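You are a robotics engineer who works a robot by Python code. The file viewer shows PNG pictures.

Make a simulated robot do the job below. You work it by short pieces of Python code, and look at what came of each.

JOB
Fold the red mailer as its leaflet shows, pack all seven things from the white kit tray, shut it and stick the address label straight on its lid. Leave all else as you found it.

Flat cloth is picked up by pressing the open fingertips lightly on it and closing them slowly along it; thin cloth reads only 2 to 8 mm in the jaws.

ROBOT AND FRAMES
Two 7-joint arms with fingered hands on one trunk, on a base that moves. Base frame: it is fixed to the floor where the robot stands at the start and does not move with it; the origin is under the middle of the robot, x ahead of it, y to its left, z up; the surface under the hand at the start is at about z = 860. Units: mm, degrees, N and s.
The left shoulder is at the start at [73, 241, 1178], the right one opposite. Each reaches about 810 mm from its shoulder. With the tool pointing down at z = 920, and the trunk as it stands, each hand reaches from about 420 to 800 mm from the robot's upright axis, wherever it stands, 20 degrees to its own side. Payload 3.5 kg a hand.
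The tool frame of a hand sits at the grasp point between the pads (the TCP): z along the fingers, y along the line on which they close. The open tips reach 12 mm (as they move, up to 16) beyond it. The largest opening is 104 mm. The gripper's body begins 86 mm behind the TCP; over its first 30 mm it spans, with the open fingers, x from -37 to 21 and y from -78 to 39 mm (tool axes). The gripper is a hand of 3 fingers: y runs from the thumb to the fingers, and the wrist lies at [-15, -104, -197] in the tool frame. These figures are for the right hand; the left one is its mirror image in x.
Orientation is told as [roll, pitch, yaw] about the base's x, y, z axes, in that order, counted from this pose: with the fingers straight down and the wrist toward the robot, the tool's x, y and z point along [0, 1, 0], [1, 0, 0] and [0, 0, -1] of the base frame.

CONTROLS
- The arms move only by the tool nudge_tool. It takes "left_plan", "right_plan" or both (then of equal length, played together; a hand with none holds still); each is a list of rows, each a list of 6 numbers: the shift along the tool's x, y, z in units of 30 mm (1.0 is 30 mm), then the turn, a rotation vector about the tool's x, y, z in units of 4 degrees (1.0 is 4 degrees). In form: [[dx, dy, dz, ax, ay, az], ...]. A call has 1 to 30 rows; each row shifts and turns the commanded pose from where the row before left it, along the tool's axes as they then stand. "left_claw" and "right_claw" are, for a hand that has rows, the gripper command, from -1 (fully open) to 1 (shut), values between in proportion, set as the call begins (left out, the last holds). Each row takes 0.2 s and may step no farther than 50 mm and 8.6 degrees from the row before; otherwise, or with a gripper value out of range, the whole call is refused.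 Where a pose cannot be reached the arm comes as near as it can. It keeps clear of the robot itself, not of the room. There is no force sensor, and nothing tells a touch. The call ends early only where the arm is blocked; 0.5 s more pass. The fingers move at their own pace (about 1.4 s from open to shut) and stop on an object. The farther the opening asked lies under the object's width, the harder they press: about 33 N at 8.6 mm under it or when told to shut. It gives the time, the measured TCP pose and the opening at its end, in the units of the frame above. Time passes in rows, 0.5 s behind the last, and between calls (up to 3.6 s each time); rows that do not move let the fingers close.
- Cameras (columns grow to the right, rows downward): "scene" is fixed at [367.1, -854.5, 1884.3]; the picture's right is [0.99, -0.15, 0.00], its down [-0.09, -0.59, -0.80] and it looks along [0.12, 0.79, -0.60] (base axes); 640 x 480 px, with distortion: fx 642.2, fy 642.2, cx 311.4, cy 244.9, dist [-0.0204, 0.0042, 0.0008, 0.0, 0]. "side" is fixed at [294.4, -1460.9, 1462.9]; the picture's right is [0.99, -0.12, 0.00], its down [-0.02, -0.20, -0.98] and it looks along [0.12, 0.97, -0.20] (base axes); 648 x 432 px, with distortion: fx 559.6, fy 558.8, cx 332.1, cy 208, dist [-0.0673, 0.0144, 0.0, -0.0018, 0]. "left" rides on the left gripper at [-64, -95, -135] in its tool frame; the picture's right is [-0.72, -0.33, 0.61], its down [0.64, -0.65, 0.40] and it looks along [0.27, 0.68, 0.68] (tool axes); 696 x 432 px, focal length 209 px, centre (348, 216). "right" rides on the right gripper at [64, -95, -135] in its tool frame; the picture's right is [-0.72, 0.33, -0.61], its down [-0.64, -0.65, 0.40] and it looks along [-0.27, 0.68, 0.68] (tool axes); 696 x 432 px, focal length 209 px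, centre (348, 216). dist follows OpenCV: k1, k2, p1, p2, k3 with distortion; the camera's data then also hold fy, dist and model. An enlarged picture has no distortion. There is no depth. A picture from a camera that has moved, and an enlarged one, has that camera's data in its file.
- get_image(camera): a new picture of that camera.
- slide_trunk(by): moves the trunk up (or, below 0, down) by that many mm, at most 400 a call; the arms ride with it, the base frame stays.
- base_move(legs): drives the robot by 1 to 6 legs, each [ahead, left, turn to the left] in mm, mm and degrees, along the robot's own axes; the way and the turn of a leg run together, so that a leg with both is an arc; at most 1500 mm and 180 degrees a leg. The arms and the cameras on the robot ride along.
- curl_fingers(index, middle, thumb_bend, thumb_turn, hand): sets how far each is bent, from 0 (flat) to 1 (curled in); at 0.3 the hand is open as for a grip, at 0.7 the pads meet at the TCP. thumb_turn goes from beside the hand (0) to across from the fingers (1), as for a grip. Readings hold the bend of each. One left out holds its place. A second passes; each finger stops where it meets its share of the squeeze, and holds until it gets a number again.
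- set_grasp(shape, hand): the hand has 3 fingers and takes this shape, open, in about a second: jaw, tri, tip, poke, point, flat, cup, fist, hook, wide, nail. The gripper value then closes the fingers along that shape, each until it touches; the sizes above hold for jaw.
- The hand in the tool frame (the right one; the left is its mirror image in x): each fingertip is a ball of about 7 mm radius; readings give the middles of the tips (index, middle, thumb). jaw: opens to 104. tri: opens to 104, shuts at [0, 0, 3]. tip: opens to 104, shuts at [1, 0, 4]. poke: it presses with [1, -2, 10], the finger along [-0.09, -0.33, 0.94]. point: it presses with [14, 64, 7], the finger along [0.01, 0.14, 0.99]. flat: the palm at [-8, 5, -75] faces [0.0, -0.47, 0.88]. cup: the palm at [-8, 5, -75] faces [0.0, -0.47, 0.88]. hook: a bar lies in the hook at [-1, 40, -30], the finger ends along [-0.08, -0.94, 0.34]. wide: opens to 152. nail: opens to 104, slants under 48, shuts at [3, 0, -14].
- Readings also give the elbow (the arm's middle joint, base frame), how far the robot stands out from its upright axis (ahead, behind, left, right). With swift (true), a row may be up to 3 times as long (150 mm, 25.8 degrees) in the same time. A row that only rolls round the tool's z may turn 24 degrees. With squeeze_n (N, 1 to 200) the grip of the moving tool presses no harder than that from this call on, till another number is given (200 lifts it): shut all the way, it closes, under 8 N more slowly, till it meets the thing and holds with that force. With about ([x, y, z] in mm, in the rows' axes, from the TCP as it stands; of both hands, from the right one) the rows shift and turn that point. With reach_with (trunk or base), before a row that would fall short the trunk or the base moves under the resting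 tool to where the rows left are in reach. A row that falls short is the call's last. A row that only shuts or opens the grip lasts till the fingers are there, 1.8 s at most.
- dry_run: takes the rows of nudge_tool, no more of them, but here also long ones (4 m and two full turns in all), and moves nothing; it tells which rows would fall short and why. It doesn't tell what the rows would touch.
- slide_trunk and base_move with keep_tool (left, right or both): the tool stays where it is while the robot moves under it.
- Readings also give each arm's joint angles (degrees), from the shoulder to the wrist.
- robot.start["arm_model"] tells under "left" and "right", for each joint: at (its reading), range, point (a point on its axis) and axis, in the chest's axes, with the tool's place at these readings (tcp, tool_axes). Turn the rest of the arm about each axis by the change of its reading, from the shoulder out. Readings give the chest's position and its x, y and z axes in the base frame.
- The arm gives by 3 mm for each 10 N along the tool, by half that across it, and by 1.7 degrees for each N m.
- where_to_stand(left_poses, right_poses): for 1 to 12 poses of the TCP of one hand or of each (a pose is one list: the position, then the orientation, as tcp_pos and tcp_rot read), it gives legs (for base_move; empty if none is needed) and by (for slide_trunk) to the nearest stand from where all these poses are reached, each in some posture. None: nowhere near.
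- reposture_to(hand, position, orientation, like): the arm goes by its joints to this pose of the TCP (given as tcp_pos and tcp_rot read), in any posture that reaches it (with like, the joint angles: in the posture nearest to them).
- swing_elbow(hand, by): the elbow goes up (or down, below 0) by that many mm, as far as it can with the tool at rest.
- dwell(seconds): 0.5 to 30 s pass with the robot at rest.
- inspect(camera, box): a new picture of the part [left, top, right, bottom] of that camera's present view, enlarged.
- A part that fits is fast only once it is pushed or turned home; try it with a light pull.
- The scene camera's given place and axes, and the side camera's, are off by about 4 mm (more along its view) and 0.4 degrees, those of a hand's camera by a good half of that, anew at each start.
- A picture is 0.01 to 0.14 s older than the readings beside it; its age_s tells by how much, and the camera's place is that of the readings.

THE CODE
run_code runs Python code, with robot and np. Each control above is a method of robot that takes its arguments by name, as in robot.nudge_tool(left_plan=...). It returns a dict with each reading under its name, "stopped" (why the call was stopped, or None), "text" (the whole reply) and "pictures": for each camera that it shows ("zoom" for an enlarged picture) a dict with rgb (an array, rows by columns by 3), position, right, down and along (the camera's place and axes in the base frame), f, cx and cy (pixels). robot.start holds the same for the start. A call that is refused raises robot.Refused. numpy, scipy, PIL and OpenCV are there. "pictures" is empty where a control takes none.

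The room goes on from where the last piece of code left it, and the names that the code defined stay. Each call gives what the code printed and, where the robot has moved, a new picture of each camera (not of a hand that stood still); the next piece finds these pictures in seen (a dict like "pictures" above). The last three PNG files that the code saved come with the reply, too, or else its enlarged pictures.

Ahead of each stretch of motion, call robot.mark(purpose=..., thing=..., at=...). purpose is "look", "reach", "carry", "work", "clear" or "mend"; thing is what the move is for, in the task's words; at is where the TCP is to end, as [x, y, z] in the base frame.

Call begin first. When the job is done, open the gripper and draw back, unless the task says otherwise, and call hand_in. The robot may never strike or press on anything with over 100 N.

Request:
begin()

```text
The code runs in /workdir/runs/start0.
t: 0.0
left_tcp_pos: [321.7, 385.6, 1122.0]
left_tcp_rot: [-0.1, 0.0, 0.1]
left_grip_width: 104.0
left_shape: jaw
left_bend: [0.3, 0.3, 0.3, 0.97]
left_fingertips: [[-6.2, 58.3, 3.4], [11.2, 59.8, 3.2], [0.4, -58.8, 2.0]]
left_joint angles: [7.6, 72.5, 52.8, 139.2, 91.0, -109.1, 36.8]
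left_elbow: [85.9, 534.3, 1108.5]
right_tcp_pos: [463.6, 52.5, 1155.9]
right_tcp_rot: [-0.1, 0.0, 0.1]
right_grip_width: 103.8
right_shape: jaw
right_bend: [0.3, 0.3, 0.3, 0.97]
right_fingertips: [[5.8, 58.3, 2.8], [-11.0, 58.9, 3.8], [0.6, -59.2, 1.4]]
right_joint angles: [106.1, -0.3, -63.8, 94.5, 59.5, -115.2, 80.9]
right_elbow: [368.7, -210.9, 1231.7]
trunk travel left (down, up): [-275.0, 479.0]
robot x, y, heading: [-0.5, -1.7, -0.2]
stands out: [540.0, 240.0, 606.0, 303.0]
chest position: [53.9, 0.4, 1181.4]
chest axes: [[0.989, 0.0, -0.1482], [0.0, 1.0, 0.0], [0.1482, 0.0, 0.989]]
at 0 s; pictures: scene, right, left, side
```

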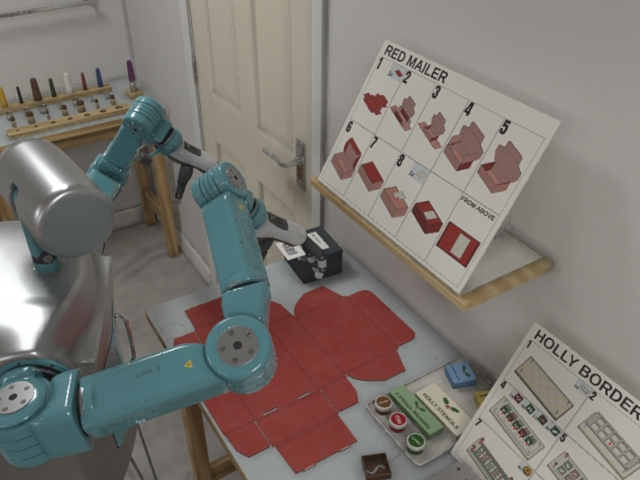

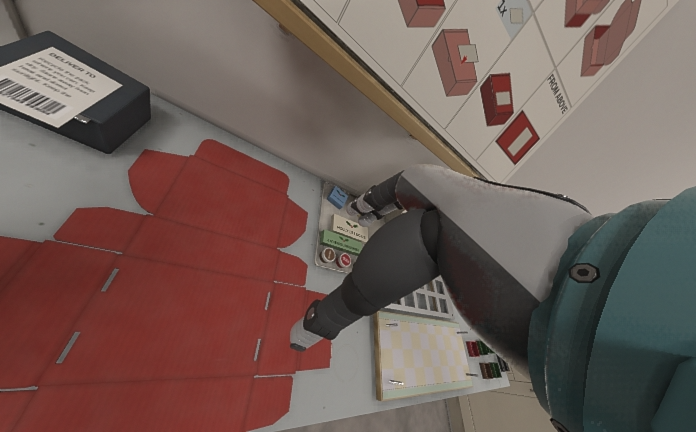

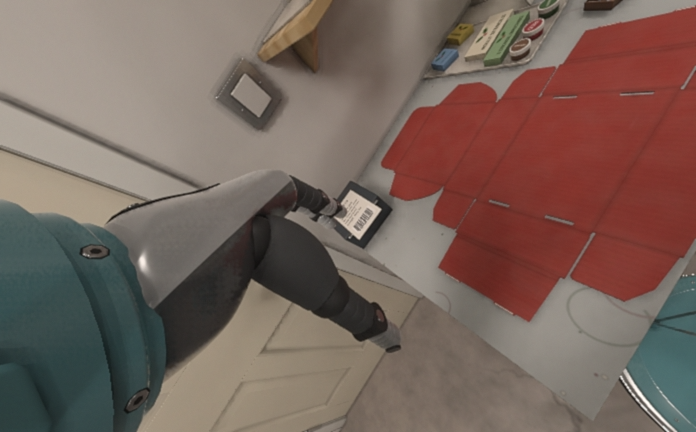

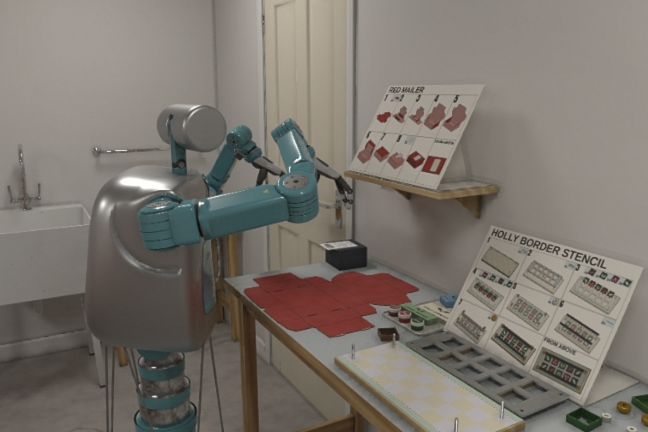

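```python
from PIL import Image
import cv2, os, json
print(os.getcwd())
def save(a,n):
    Image.fromarray(np.asarray(a).astype(np.uint8)).save(n)
r=robot.inspect(camera="scene",box=[310,30,570,310])
print(r.keys()); print({k:(v.shape if hasattr(v,'shape') and v.ndim==3 else v) for k,v in r['pictures']['zoom'].items()})
save(r['pictures']['zoom']['rgb'],'leaf.png')
print(robot.start.keys())
print(robot.start['arm_model'])
```

```text
/workdir/runs/start0
dict_keys(['stopped', 'text', '1.70 times; it has an f, cx and cy of its own', 'pictures'])
{'position': array([ 367.1, -854.5, 1884.3]), 'right': array([ 0.9887, -0.1502,  0.    ]), 'down': array([-0.09  , -0.5923, -0.8007]), 'along': array([ 0.1203,  0.7916, -0.5991]), 'f': 1094.9, 'cx': 99.3, 'cy': 368.8, 'age_s': 0.025, 'rgb': (480, 640, 3)}
dict_keys(['stopped', 'text', 't', 'left_tcp_pos', 'left_tcp_rot', 'left_grip_width', 'left_shape', 'left_bend', 'left_fingertips', 'left_joint angles', 'left_elbow', 'right_tcp_pos', 'right_tcp_rot', 'right_grip_width', 'right_shape', 'right_bend', 'right_fingertips', 'right_joint angles', 'right_elbow', 'trunk travel left (down, up)', 'robot x, y, heading', 'stands out', 'chest position', 'chest axes', 'pictures', 'arm_model'])
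{'left': {'at': [7.56, 72.51, 52.8, 139.22, 91.04, -109.12, 36.8], 'range': [[-66.0, 170.0], [-23.0, 147.0], [-147.0, 147.0], [2.0, 144.0], [-164.0, 164.0], [-115.0, 115.0], [-172.0, 172.0]], 'point': [[20.0, 173.5, 0.0], [20.0, 240.5, 0.0], [23.6, 326.8, -27.0], [46.3, 535.1, -65.9], [84.3, 507.8, 15.1], [140.4, 400.6, 160.8], [179.6, 400.6, 122.3]], 'axis': [[0.0, -1.0, 0.0], [0.9913, 0.0, 0.1315], [-0.0395, -0.9538, 0.2979], [0.8654, -0.1817, -0.4669], [-0.2963, 0.5658, -0.7694], [-0.4197, -0.8008, -0.4273], [-0.7135, 0.0002, 0.7006]], 'slides': [False, False, False, False, False, False, False], 'tcp': [272.9, 385.5, -18.8], 'tool_axes': [[0.0001, 1.0, -0.0002], [0.989, 0.0, 0.1482], [0.1482, -0.0002, -0.989]]}, 'right': {'at': [106.11, -0.32, -63.78, 94.54, 59.54, -115.16, 80.92], 'range': [[-66.0, 170.0], [-23.0, 147.0], [-147.0, 147.0], [2.0, 144.0], [-164.0, 164.0], [-115.0, 115.0], [-172.0, 172.0]], 'point': [[20.0, -173.5, 0.0], [20.0, -240.5, 0.0], [106.9, -240.0, 25.1], [306.1, -213.1, 95.8], [315.2, -131.2, 140.4], [276.8, 38.0, 216.0], [316.1, 38.0, 177.5]], 'axis': [[0.0, -1.0, 0.0], [0.2775, 0.0, -0.9607], [0.9607, 0.0056, 0.2775], [-0.2465, -0.4417, 0.8626], [-0.203, 0.8939, 0.3997], [0.6918, -0.158, 0.7046], [0.7135, -0.0003, -0.7007]], 'slides': [False, False, False, False, False, False, False], 'tcp': [409.3, 53.0, 36.4], 'tool_axes': [[0.0003, 1.0, -0.0001], [0.989, -0.0003, 0.1482], [0.1482, -0.0002, -0.989]]}}
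at 0 s; pictures: leaf.png
```

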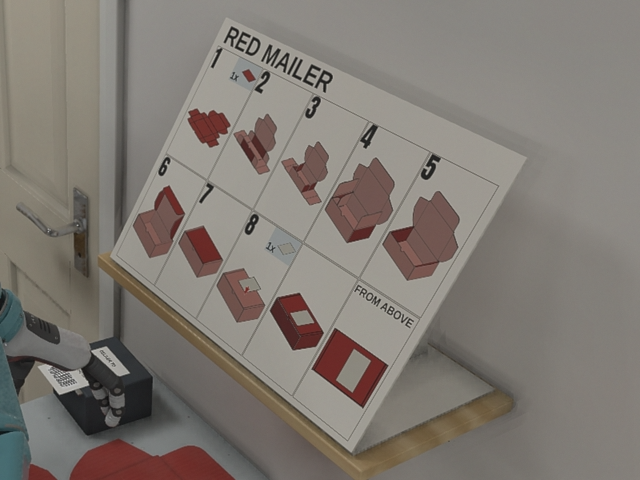

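```python
def zoom(cam,box,name):
    r=robot.inspect(camera=cam,box=box)
    p=r['pictures']['zoom']
    if name: save(p['rgb'],name)
    return p
z1=zoom('scene',[355,60,461,160],'z1.png')
z2=zoom('scene',[430,100,536,200],'z2.png')
z3=zoom('scene',[320,120,440,230],'z3.png')
```

```text
at 0 s; pictures: z1.png, z2.png, z3.png
```

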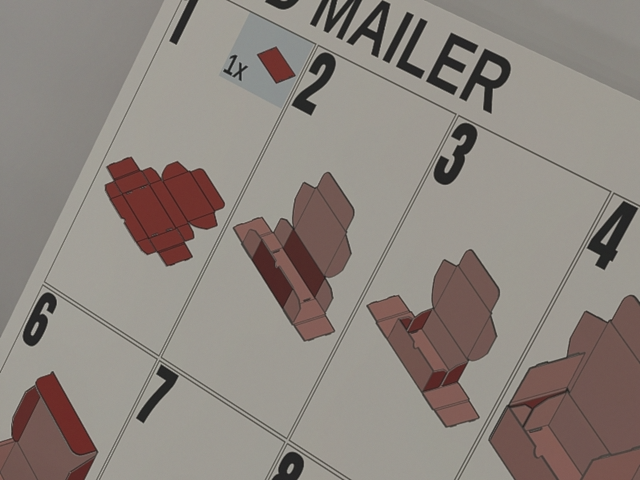

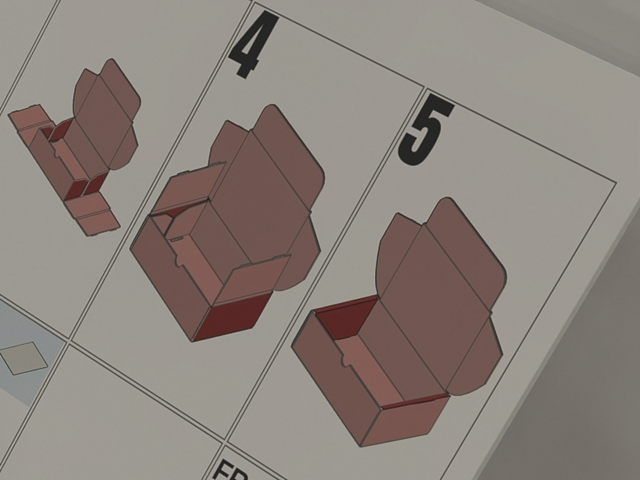

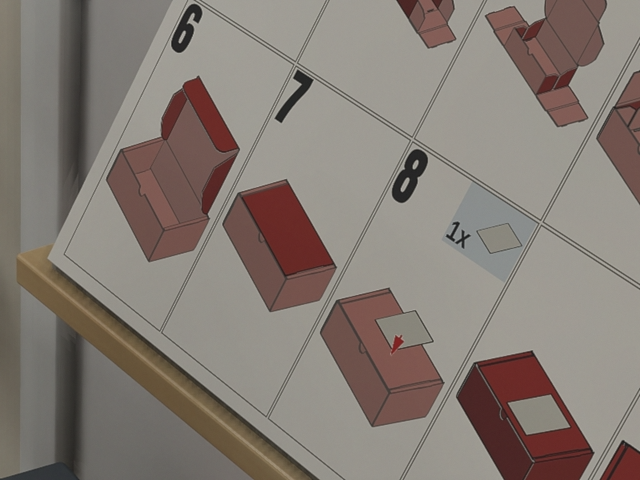

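```python
za=zoom('scene',[130,260,450,480],'z1.png')
zb=zoom('scene',[350,350,510,480],'z2.png')
zc=zoom('scene',[265,215,365,295],'z3.png')
```

```text
at 0 s; pictures: z1.png, z2.png, z3.png
```

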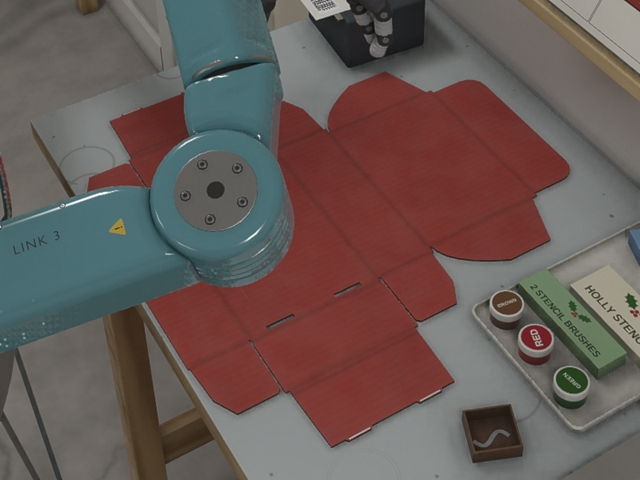

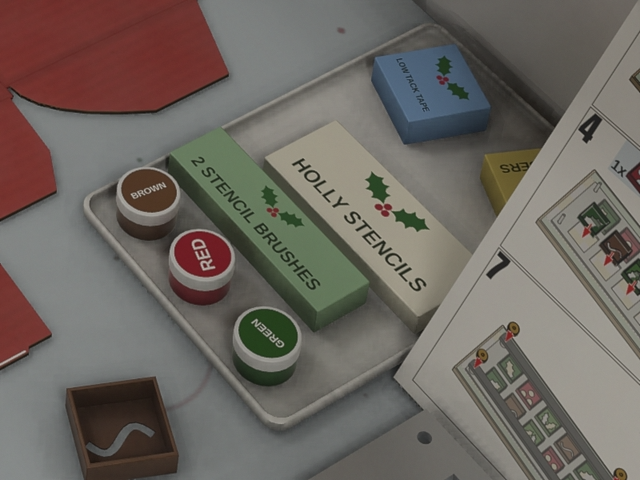

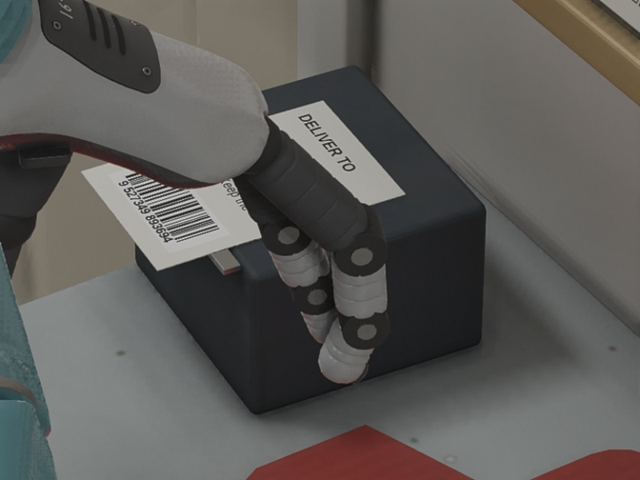

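```python
zd=zoom('left',[370,0,696,330],'z1.png')
ze=zoom('right',[0,100,380,432],'z2.png')
zf=zoom('side',[220,220,480,370],'z3.png')
```

```text
at 0 s; pictures: z1.png, z2.png, z3.png
```

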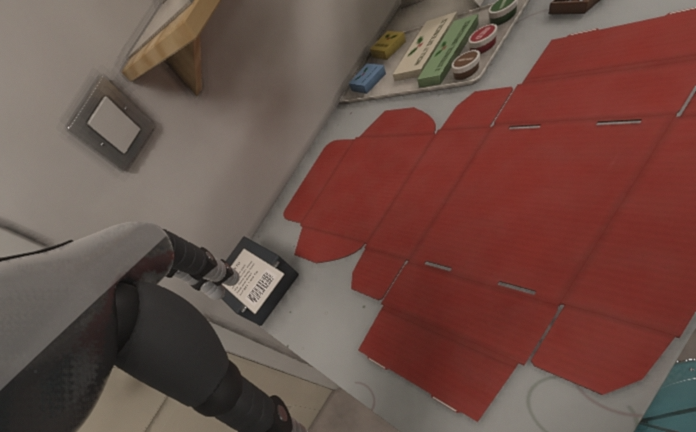

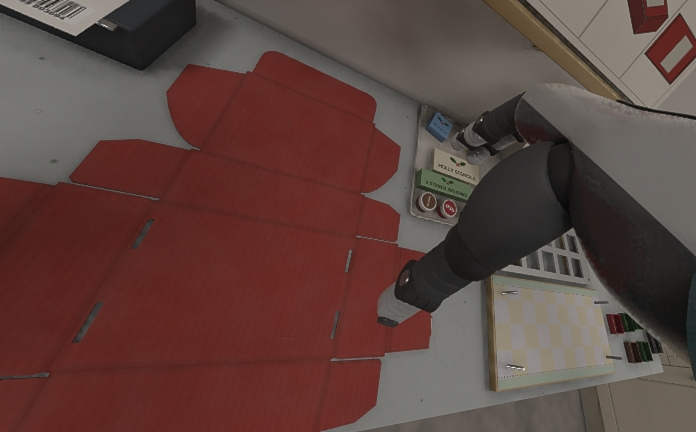

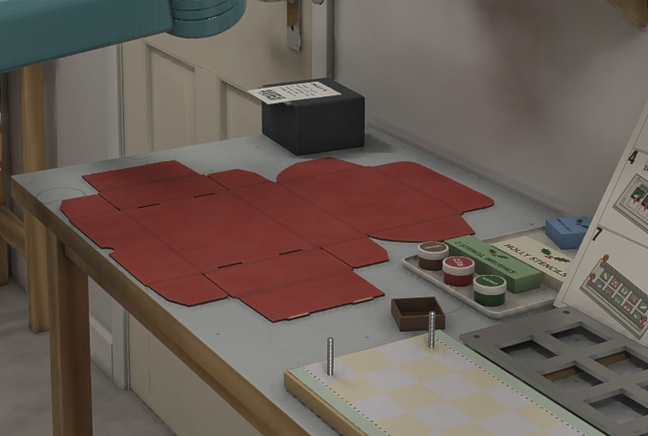

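```python
def proj(p,P):
    P=np.asarray(P,float); d=P-np.asarray(p['position'],float)
    x=d@p['right']; y=d@p['down']; z=d@p['along']
    x=x/z; y=y/z
    if 'dist' in p and p['dist'] is not None:
        k1,k2,p1,p2,k3=p['dist']; r2=x*x+y*y
        s=1+k1*r2+k2*r2**2+k3*r2**3
        x,y=x*s+2*p1*x*y+p2*(r2+2*x*x), y*s+p1*(r2+2*y*y)+2*p2*x*y
    return np.stack([p['f']*x+p['cx'], p.get('fy',p['f'])*y+p['cy']],-1)
def ray(p,uv):
    u,v=uv
    x=(u-p['cx'])/p['f']; y=(v-p['cy'])/p.get('fy',p['f'])
    if 'dist' in p and p['dist'] is not None:
        k1,k2,p1,p2,k3=p['dist']; x0,y0=x,y
        for i in range(10):
            r2=x*x+y*y; s=1+k1*r2+k2*r2**2+k3*r2**3
            x=(x0-(2*p1*x*y+p2*(r2+2*x*x)))/s; y=(y0-(p1*(r2+2*y*y)+2*p2*x*y))/s
    d=x*np.asarray(p['right'])+y*np.asarray(p['down'])+np.asarray(p['along'])
    return np.asarray(p['position'],float), d/np.linalg.norm(d)
def onz(p,uv,z):
    o,d=ray(p,uv); return o+d*(z-o[2])/d[2]
def tri(*obs):
    A=np.zeros((3,3)); b=np.zeros(3); rs=[]
    for p,uv in obs:
        o,d=ray(p,uv); M=np.eye(3)-np.outer(d,d); A+=M; b+=M@o; rs.append((o,M))
    X=np.linalg.solve(A,b)
    return X,[round(float(np.linalg.norm(M@(X-o))),1) for o,M in rs]
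def ortho(p,z,xr,yr,s=2.0,grid=50):
    # up = +x, right = -y
    xs=np.arange(xr[1],xr[0],-1/s); ys=np.arange(yr[1],yr[0],-1/s)
    X,Y=np.meshgrid(xs,ys,indexing='ij')
    P=np.stack([X,Y,np.full_like(X,z)],-1)
    uv=proj(p,P).astype(np.float32)
    zz=(P-p['position'])@p['along']
    im=cv2.remap(np.ascontiguousarray(p['rgb']).astype(np.uint8),uv[...,0],uv[...,1],cv2.INTER_CUBIC)
    im[zz<=0]=0
    if grid:
        for x in range(int(np.ceil(xr[0]/grid))*grid,int(xr[1])+1,grid):
            r_=int(round((xr[1]-x)*s)); cv2.line(im,(0,r_),(12,r_),(255,255,0),1); cv2.putText(im,str(x),(14,r_+4),0,0.4,(255,255,0),1)
        for y in range(int(np.ceil(yr[0]/grid))*grid,int(yr[1])+1,grid):
            c=int(round((yr[1]-y)*s)); cv2.line(im,(c,0),(c,12),(255,255,0),1); cv2.putText(im,str(y),(c-12,24),0,0.4,(255,255,0),1)
        for x in range(int(np.ceil(xr[0]/grid))*grid,int(xr[1])+1,grid):
            for y in range(int(np.ceil(yr[0]/grid))*grid,int(yr[1])+1,grid):
                cv2.circle(im,(int(round((yr[1]-y)*s)),int(round((xr[1]-x)*s))),1,(0,255,255),-1)
    return im
S0=robot.start['pictures']
for k,v in S0.items(): print(k,{a:(b if a!='rgb' else b.shape) for a,b in v.items()})
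save(ortho(za,860,(200,900),(-450,450),1.3),'z1.png')
save(ortho(zd,860,(200,900),(-450,450),1.3),'z2.png')
save(ortho(ze,860,(200,900),(-450,450),1.3),'z3.png')
```

```text
scene {'position': array([ 367.1, -854.5, 1884.3]), 'right': array([ 0.9887, -0.1502,  0.    ]), 'down': array([-0.09  , -0.5923, -0.8007]), 'along': array([ 0.1203,  0.7916, -0.5991]), 'f': 642.2, 'cx': 311.4, 'cy': 244.9, 'fy': 642.2, 'dist': array([-0.0204,  0.0042,  0.0008,  0.    ,  0.    ]), 'model': 'radial', 'age_s': 0.025, 'rgb': (480, 640, 3)}
right {'position': array([ 368.8,  117.8, 1292.2]), 'right': array([ 0.3262, -0.7192,  0.6133]), 'down': array([-0.6528, -0.6407, -0.4041]), 'along': array([ 0.6836, -0.2685, -0.6786]), 'f': 209.1, 'cx': 348.0, 'cy': 216.0, 'age_s': 0.046, 'rgb': (432, 696, 3)}
left {'position': array([ 226. ,  320.1, 1257. ]), 'right': array([-0.3261, -0.7194, -0.6133]), 'down': array([-0.6524,  0.6407, -0.4047]), 'along': array([ 0.6841,  0.2681, -0.6783]), 'f': 209.1, 'cx': 348.0, 'cy': 216.0, 'age_s': 0.018, 'rgb': (432, 696, 3)}
side {'position': array([  294.4, -1460.9,  1462.9]), 'right': array([ 0.9928, -0.1194,  0.    ]), 'down': array([-0.0242, -0.2009, -0.9793]), 'along': array([ 0.117 ,  0.9723, -0.2024]), 'f': 559.6, 'cx': 332.1, 'cy': 208.0, 'fy': 558.8, 'dist': array([-0.0673,  0.0144,  0.    , -0.0018,  0.    ]), 'model': 'radial', 'age_s': 0.037, 'rgb': (432, 648, 3)}
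at 0 s; pictures: z1.png, z2.png, z3.png
```

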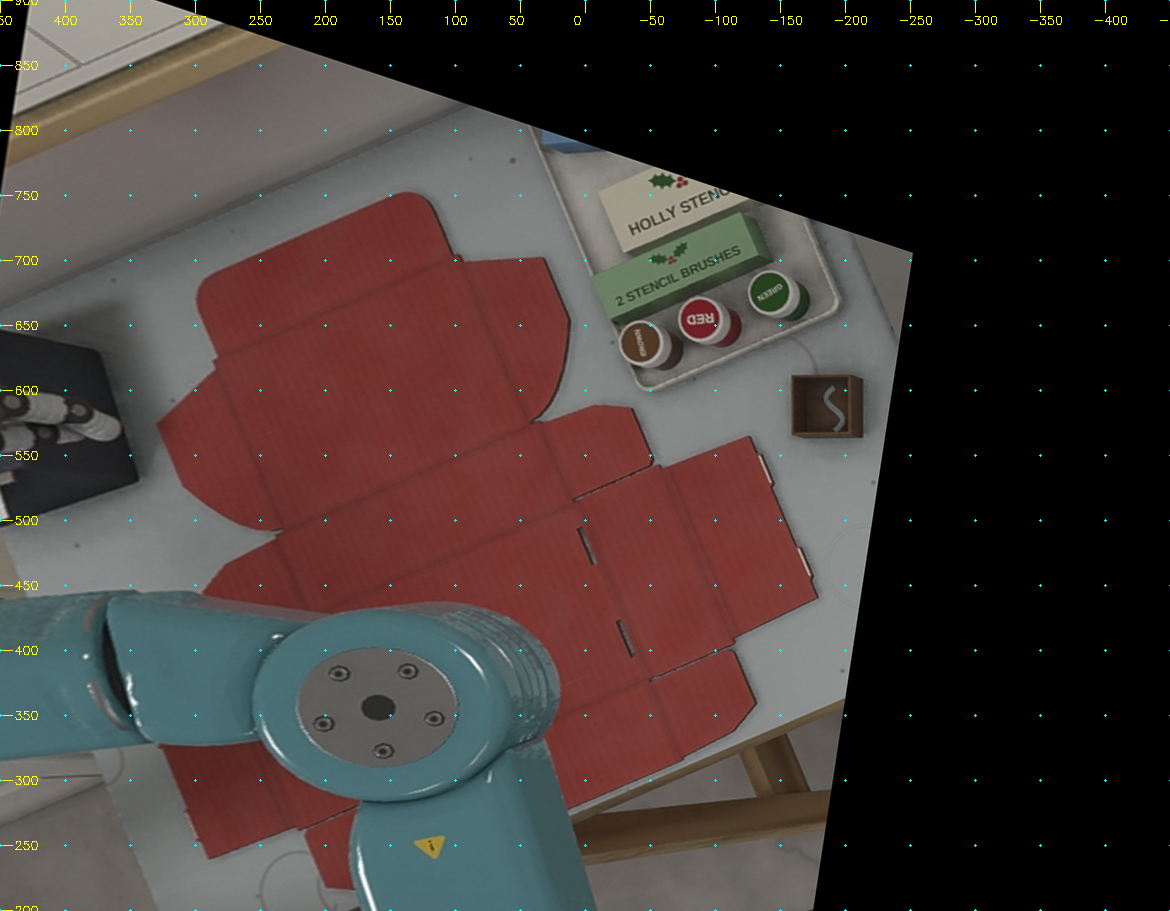

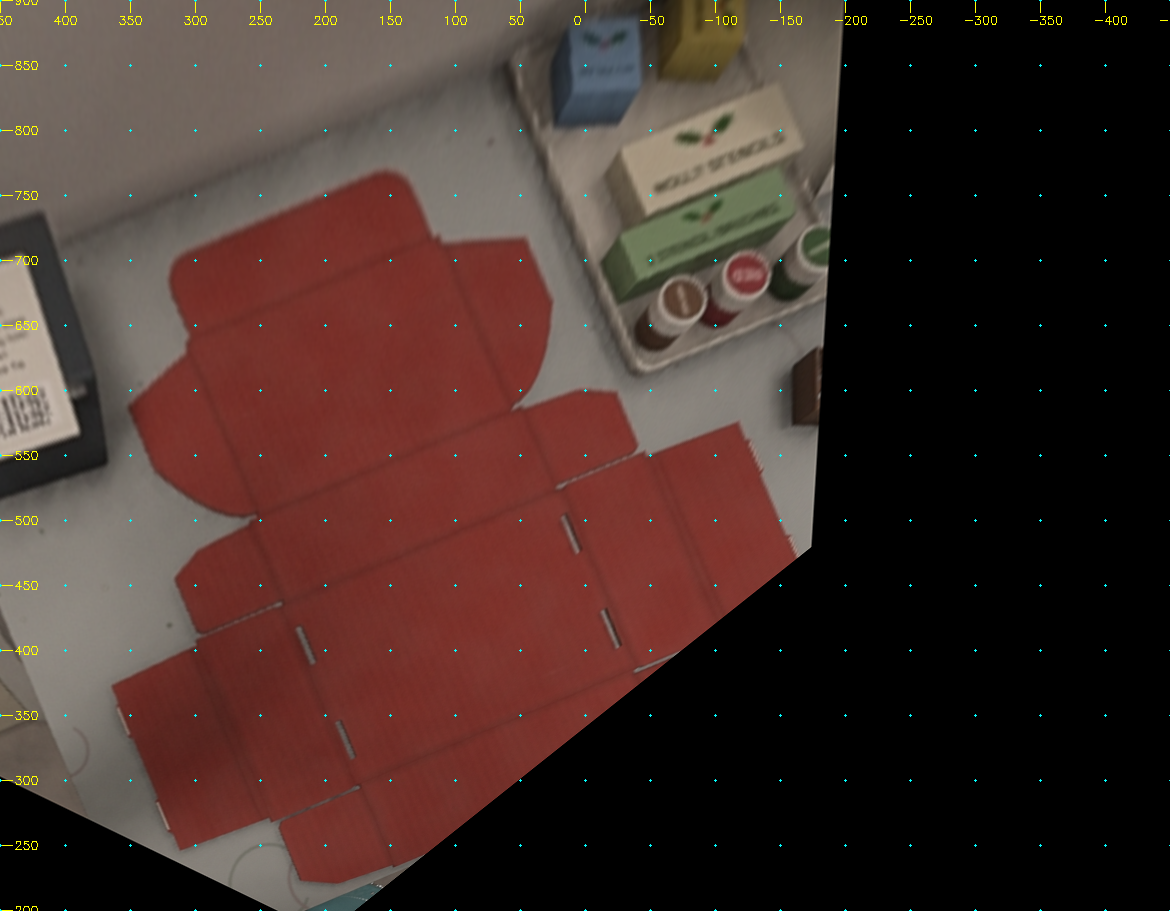

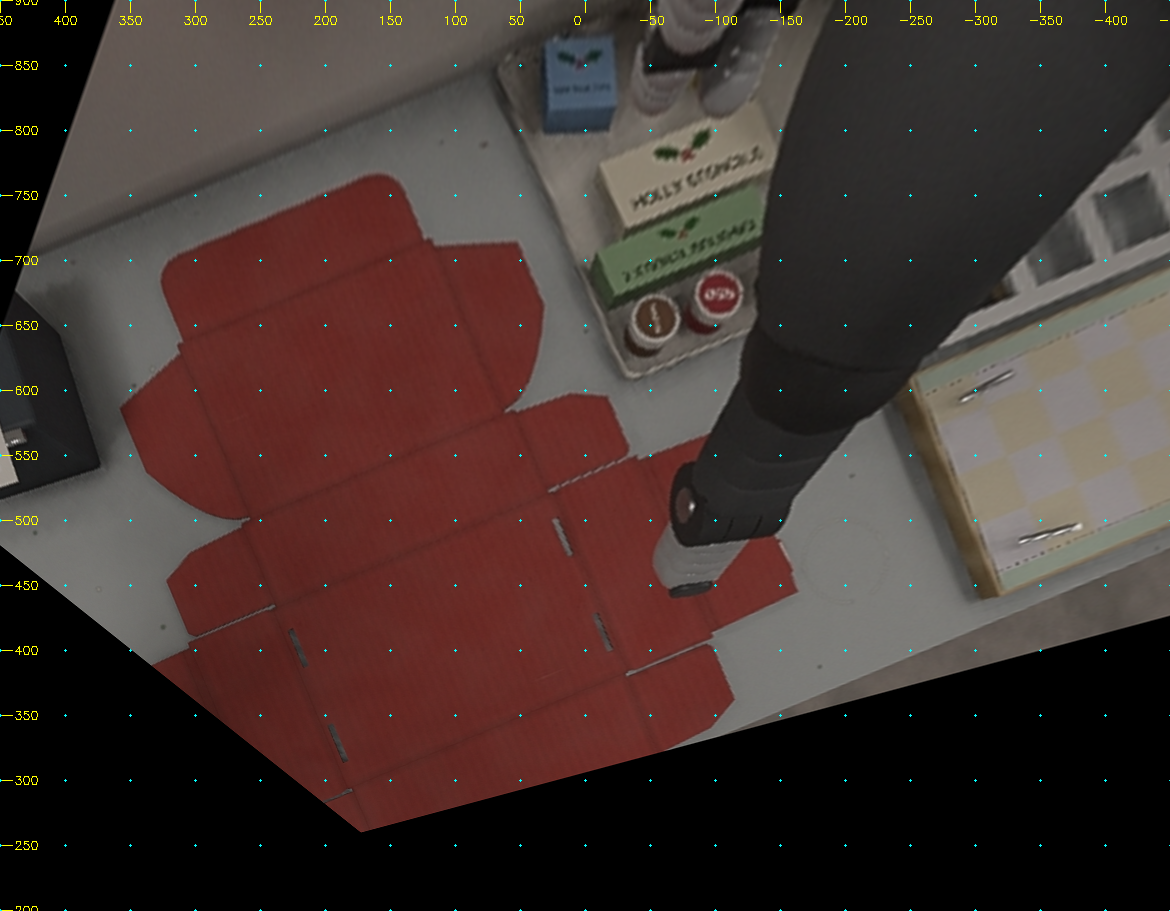

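```python
import time
SZ={'scene':(640,480),'side':(648,432),'left':(696,432),'right':(696,432)}
def mosaic(cam,box,mag=4):
    W,H=SZ[cam]; tw,th=W/mag,H/mag
    l,t,r_,b=box
    nx=int(np.ceil((r_-l)/(tw*0.9))); ny=int(np.ceil((b-t)/(th*0.9)))
    tiles=[]
    for j in range(ny):
        for i in range(nx):
            x0=l+(r_-l-tw)*(i/(nx-1) if nx>1 else 0.5); y0=t+(b-t-th)*(j/(ny-1) if ny>1 else .5)
            x0=min(max(x0,0),W-tw); y0=min(max(y0,0),H-th)
            tiles.append(robot.inspect(camera=cam,box=[int(x0),int(y0),int(x0+tw),int(y0+th)])['pictures']['zoom'])
    f=tiles[0]['f']
    xs=[];ys=[]
    for p in tiles:
        h,w=p['rgb'].shape[:2]
        xs+=[(-p['cx'])/p['f'],(w-1-p['cx'])/p['f']]; ys+=[(-p['cy'])/p['f'],(h-1-p['cy'])/p['f']]
    cx=-min(xs)*f; cy=-min(ys)*f; w=int((max(xs)-min(xs))*f)+1; h=int((max(ys)-min(ys))*f)+1
    acc=np.zeros((h,w,3),np.float32); wt=np.zeros((h,w),np.float32)
    for p in tiles:
        s=f/p['f']; M=np.array([[s,0,cx-s*p['cx']],[0,s,cy-s*p['cy']]])
        hh,ww=p['rgb'].shape[:2]
        m=np.minimum.outer(np.minimum(np.arange(hh),np.arange(hh)[::-1]),np.minimum(np.arange(ww),np.arange(ww)[::-1])).astype(np.float32).clip(0,20)
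        mm=cv2.warpAffine(m,M,(w,h)); acc+=cv2.warpAffine(p['rgb'].astype(np.float32),M,(w,h))*mm[...,None]; wt+=mm
    q={k:tiles[0][k] for k in ('position','right','down','along')}
    q.update(f=f,cx=cx,cy=cy,rgb=(acc/np.maximum(wt,1e-6)[...,None]).clip(0,255).astype(np.uint8))
    return q
t0=time.time()
Ms=mosaic('side',[220,230,470,350],6)
print(time.time()-t0,Ms['rgb'].shape)
save(Ms['rgb'],'z1.png')
Mc=mosaic('scene',[135,275,425,480],5)
save(Mc['rgb'],'z2.png')
Ml=mosaic('left',[370,0,696,340],4)
save(Ml['rgb'],'z3.png')
print(time.time()-t0)
```

```text
6.2817137241363525 (728, 1506, 3)
29.284484148025513
at 0 s; pictures: z1.png, z2.png, z3.png
```

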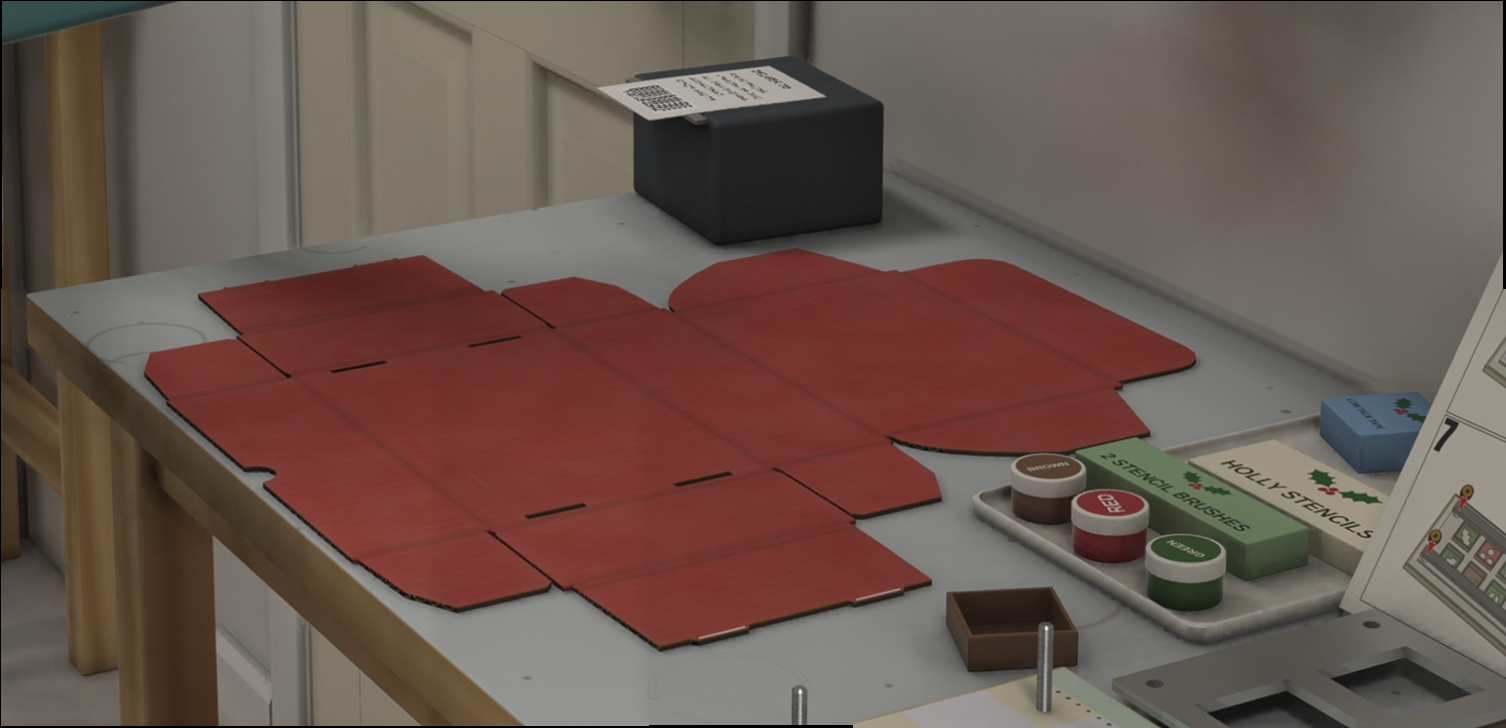

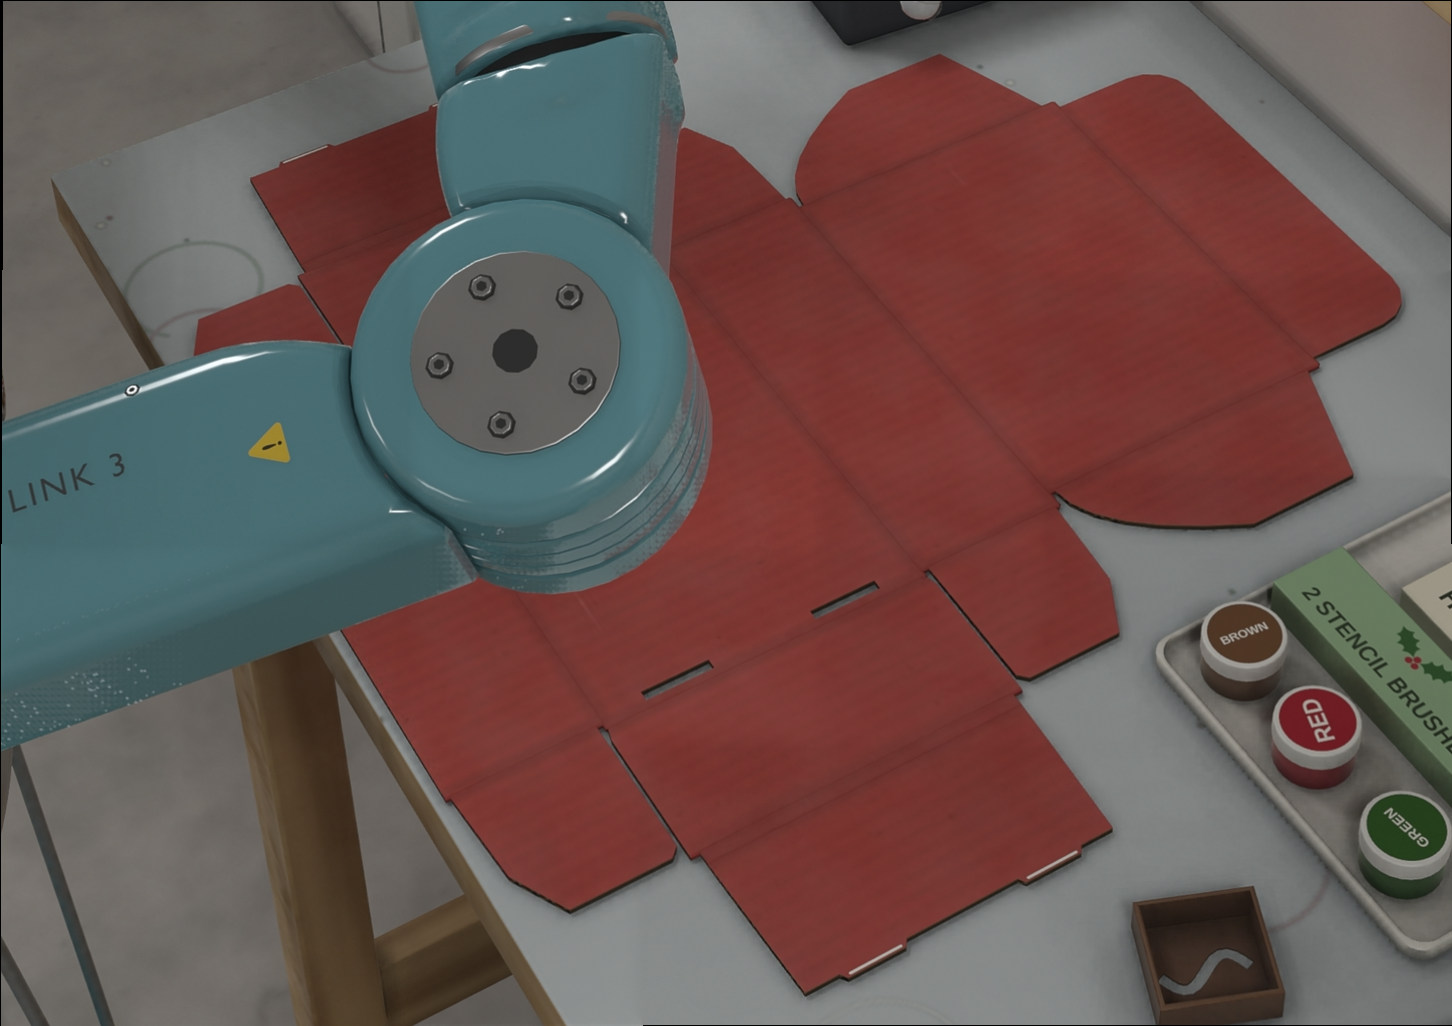

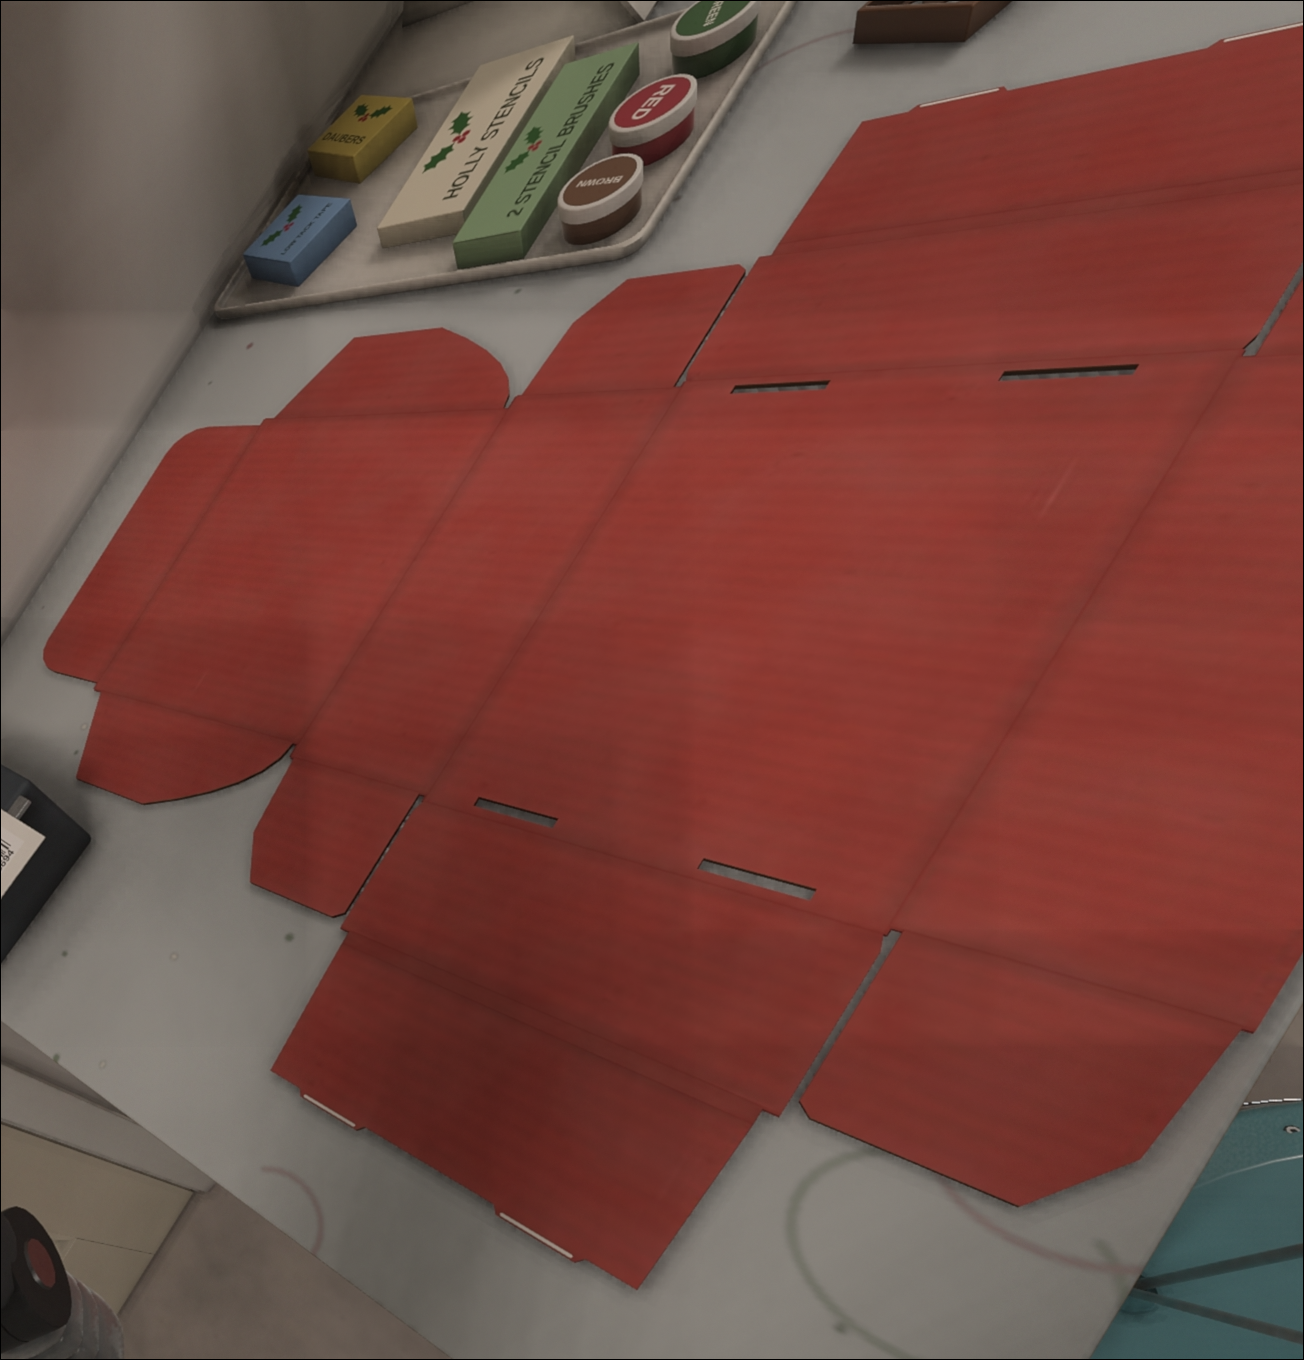

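```python
Mr=mosaic('right',[0,120,380,432],4)
save(Mr['rgb'],'z1.png')
p=zoom('right',[270,280,370,360],'z2.png')
p=zoom('scene',[290,235,350,290],'z3.png')
```

```text
at 0 s; pictures: z1.png, z2.png, z3.png
```

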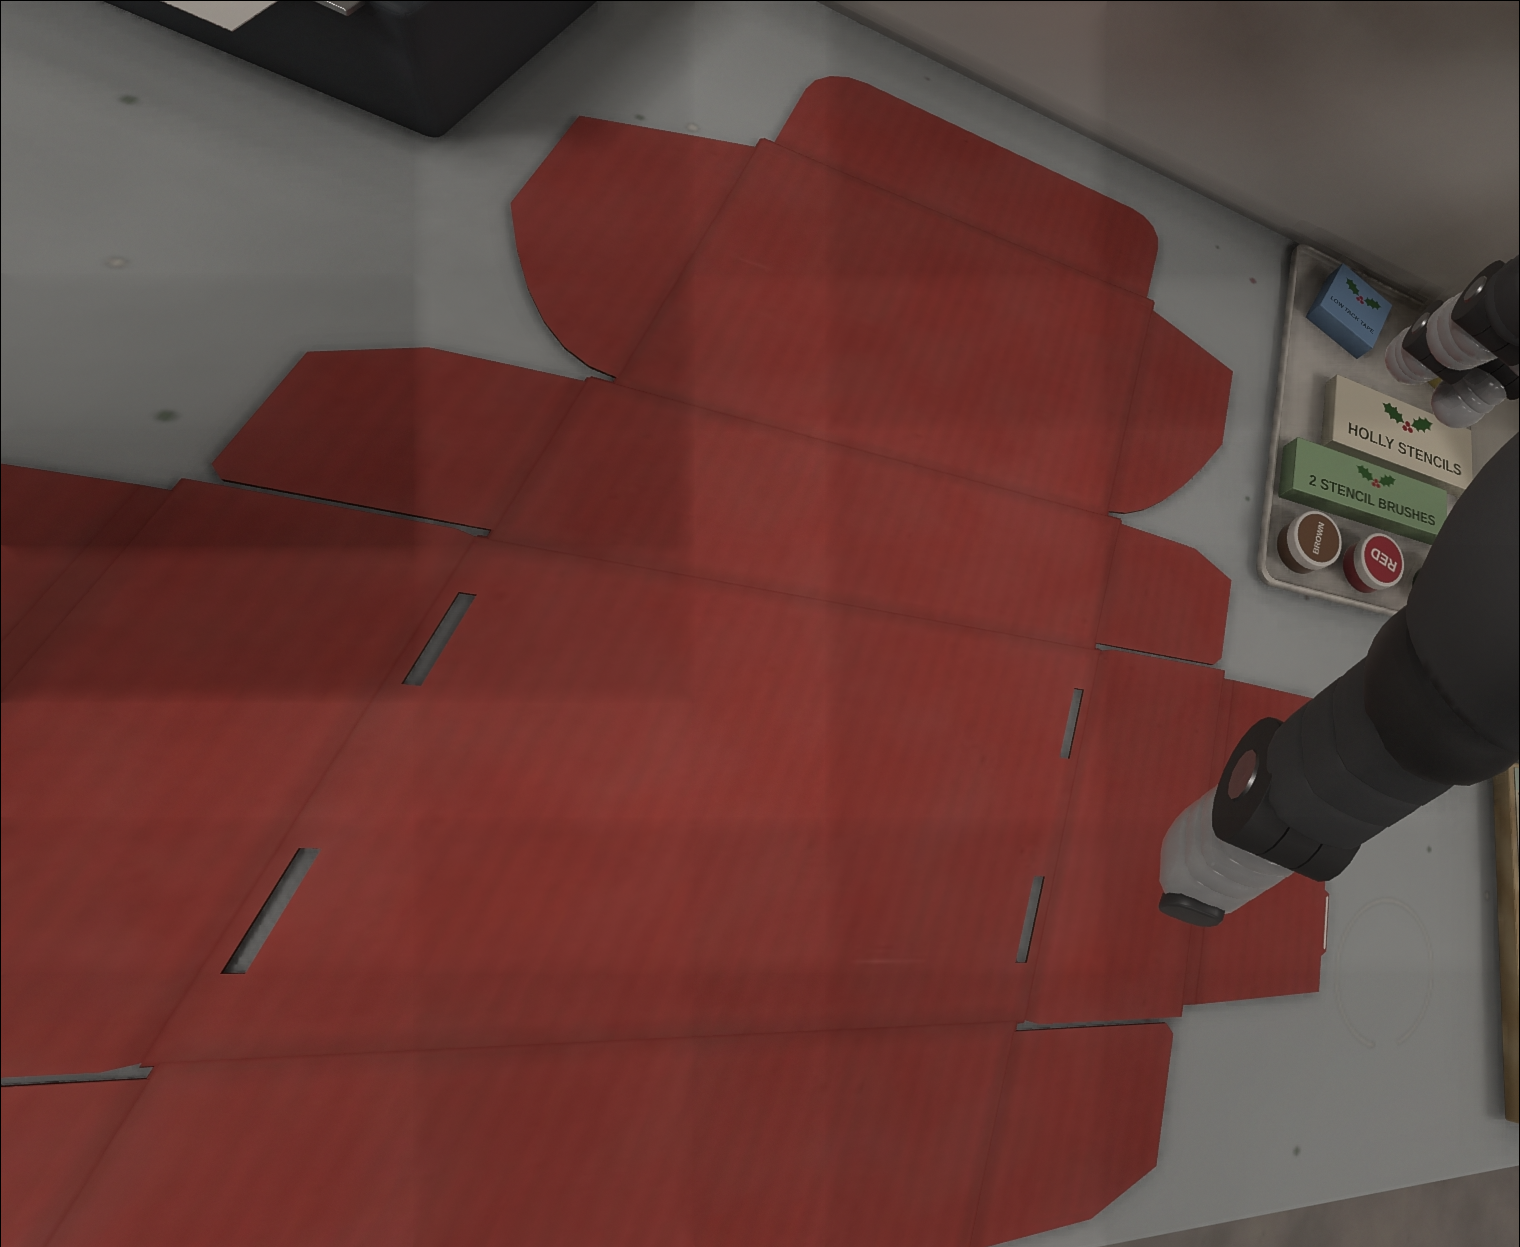

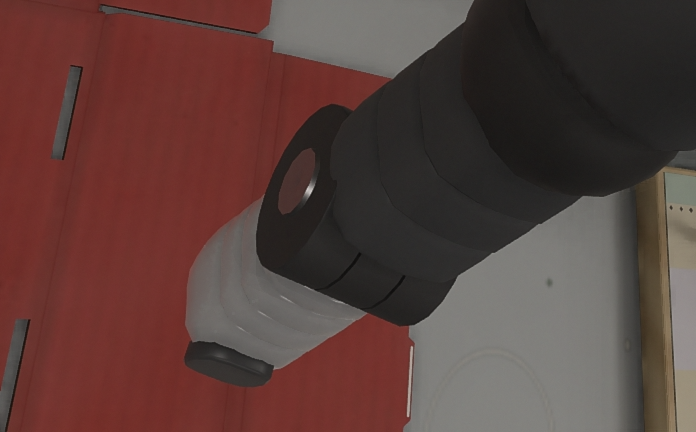

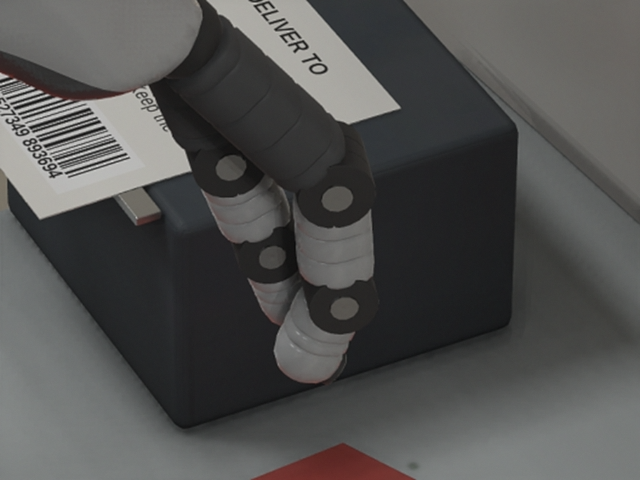

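```python
from scipy.optimize import least_squares
from scipy.spatial.transform import Rotation as Rot
np.set_printoptions(precision=1,suppress=True,linewidth=160)
cams={'s':Ms,'c':Mc,'l':Ml,'r':Mr}
obs={
'RIF':dict(s=(660,646),c=(806,992),r=(1319,992)),
'RIB':dict(s=(931,580),c=(1112,828),l=(862,122)),
'LIF':dict(s=(198,294),c=(250,179),l=(638,1288)),
'LIB':dict(s=(423,256),l=(271,1070)),
'LLF1':dict(s=(798,248),c=(940,55),l=(77,778),r=(580,116)),
'LLF2':dict(c=(849,90),l=(143,803),r=(511,205),s=(718,263)),
'LRF1':dict(s=(1150,432),c=(1353,475),l=(355,338),r=(1232,372)),
'LRF2':dict(c=(1256,522),l=(442,328),r=(1222,444)),
'LidL':dict(c=(1055,102),l=(95,689),r=(763,138),s=(897,270)),
'LidR':dict(c=(1319,367),l=(264,419),r=(1154,300),s=(1122,385)),
'EFR':dict(s=(456,607),c=(570,908),r=(1157,1165)),
'EBR':dict(s=(941,497),c=(1119,633),l=(628,279),r=(1231,580)),
'EFL':dict(s=(150,352),c=(198,320),l=(1019,1206)),
'EBL':dict(s=(574,277),c=(684,128),l=(251,883),r=(307,352)),
'ROB':dict(c=(1021,691),l=(759,257),r=(1225,671),s=(855,520)),
'ROF':dict(c=(691,856),r=(1182,1016),s=(562,587)),
'LOB':dict(l=(341,928),r=(181,479),s=(498,292)),
'LOF':dict(l=(779,1116),c=(298,276),s=(237,338)),
}
def adj(p,d):
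    q=dict(p); R=Rot.from_rotvec(np.radians(d[3:6])).as_matrix()
    q['position']=p['position']+d[:3]
    for k in('right','down','along'): q[k]=R@p[k]
    return q
names=list(obs); ck=list(cams)
sig={'s':[4,6,4,.4,.4,.4],'c':[4,5,5,.4,.4,.4],'l':[2.5]*3+[.25]*3,'r':[2.5]*3+[.25]*3}
def res(x):
    r=[]; z=x[24]; C={}
    for i,k in enumerate(ck):
        d=x[6*i:6*i+6]; C[k]=adj(cams[k],d); r+=list(d/np.array(sig[k])*1.3)
    for j,n in enumerate(names):
        P=np.array([x[25+2*j],x[26+2*j],z])
        for k,uv in obs[n].items(): r+=list((proj(C[k],P)-uv)/1.0)
    return np.array(r)
x0=np.r_[np.zeros(24),862,np.concatenate([onz(cams[list(obs[n])[0]],list(obs[n].values())[0],862)[:2] for n in names])]
s=least_squares(res,x0,loss='soft_l1')
x=s.x
print('z',x[24],'rms',np.sqrt(np.mean(res(x)[24:]**2)))
J=s.jac; print('sd z',np.sqrt(np.linalg.inv(J.T@J)[24,24]))
for i,k in enumerate(ck): print(k,np.round(x[6*i:6*i+6],2).tolist())
PT={n:x[25+2*j:27+2*j] for j,n in enumerate(names)}
c0=(PT['ROB']+PT['ROF']+PT['LOB']+PT['LOF'])/4
vv=(PT['LIF']+PT['LIB']-PT['RIF']-PT['RIB']); vv/=np.linalg.norm(vv); uu=np.array([vv[1],-vv[0]])
print('centre',c0,'yaw',np.degrees(np.arctan2(uu[1],uu[0])))
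for n in names: print(n,PT[n],np.array([(PT[n]-c0)@uu,(PT[n]-c0)@vv]))
CAL={k:x[6*i:6*i+6] for i,k in enumerate(ck)}; ZB=x[24]
```

```text
z 862.166821216082 rms 0.7897169496559479
sd z 2.3130717647538623
s [2.97, 2.93, -0.13, -0.0, -0.01, 0.06]
c [-4.03, -1.19, 2.69, 0.64, -0.21, -0.36]
l [-0.45, 0.52, 1.15, 0.32, -0.03, -0.0]
r [0.58, -0.68, -2.36, -0.0, -0.09, 0.01]
centre [408.5 102.3] yaw 22.758678547700548
RIF [ 445.9 -162.9] [ -68.1 -259. ]
RIB [ 571.5 -110.2] [  68.1 -259. ]
LIF [245.4 314.1] [-68.5 258.4]
LIB [371.5 367.4] [ 68.5 258.8]
LLF1 [585.2 354.5] [260.5 164.2]
LLF2 [536.1 333.9] [207.2 164.2]
LRF1 [711.9  50.8] [ 259.9 -164.8]
LRF2 [663.8  30.6] [ 207.7 -164.9]
LidL [634.4 310.3] [288.7 104.4]
LidR [715.1 116.9] [ 288.3 -105.1]
EFR [ 363.8 -114. ] [-124.9 -182.1]
EBR [594.5 -17.9] [ 125.  -182.7]
EFL [222.3 222.1] [-125.4  182.5]
EBL [453.4 319. ] [125.2 182.5]
ROB [549.8 -40. ] [  75.3 -185.9]
ROF [410.8 -97.9] [ -75.4 -185.5]
LOB [406.4 302.8] [ 75.6 185.7]
LOF [267.  244.3] [-75.5 185.7]
at 0 s; pictures: none, as the robot has not moved
```

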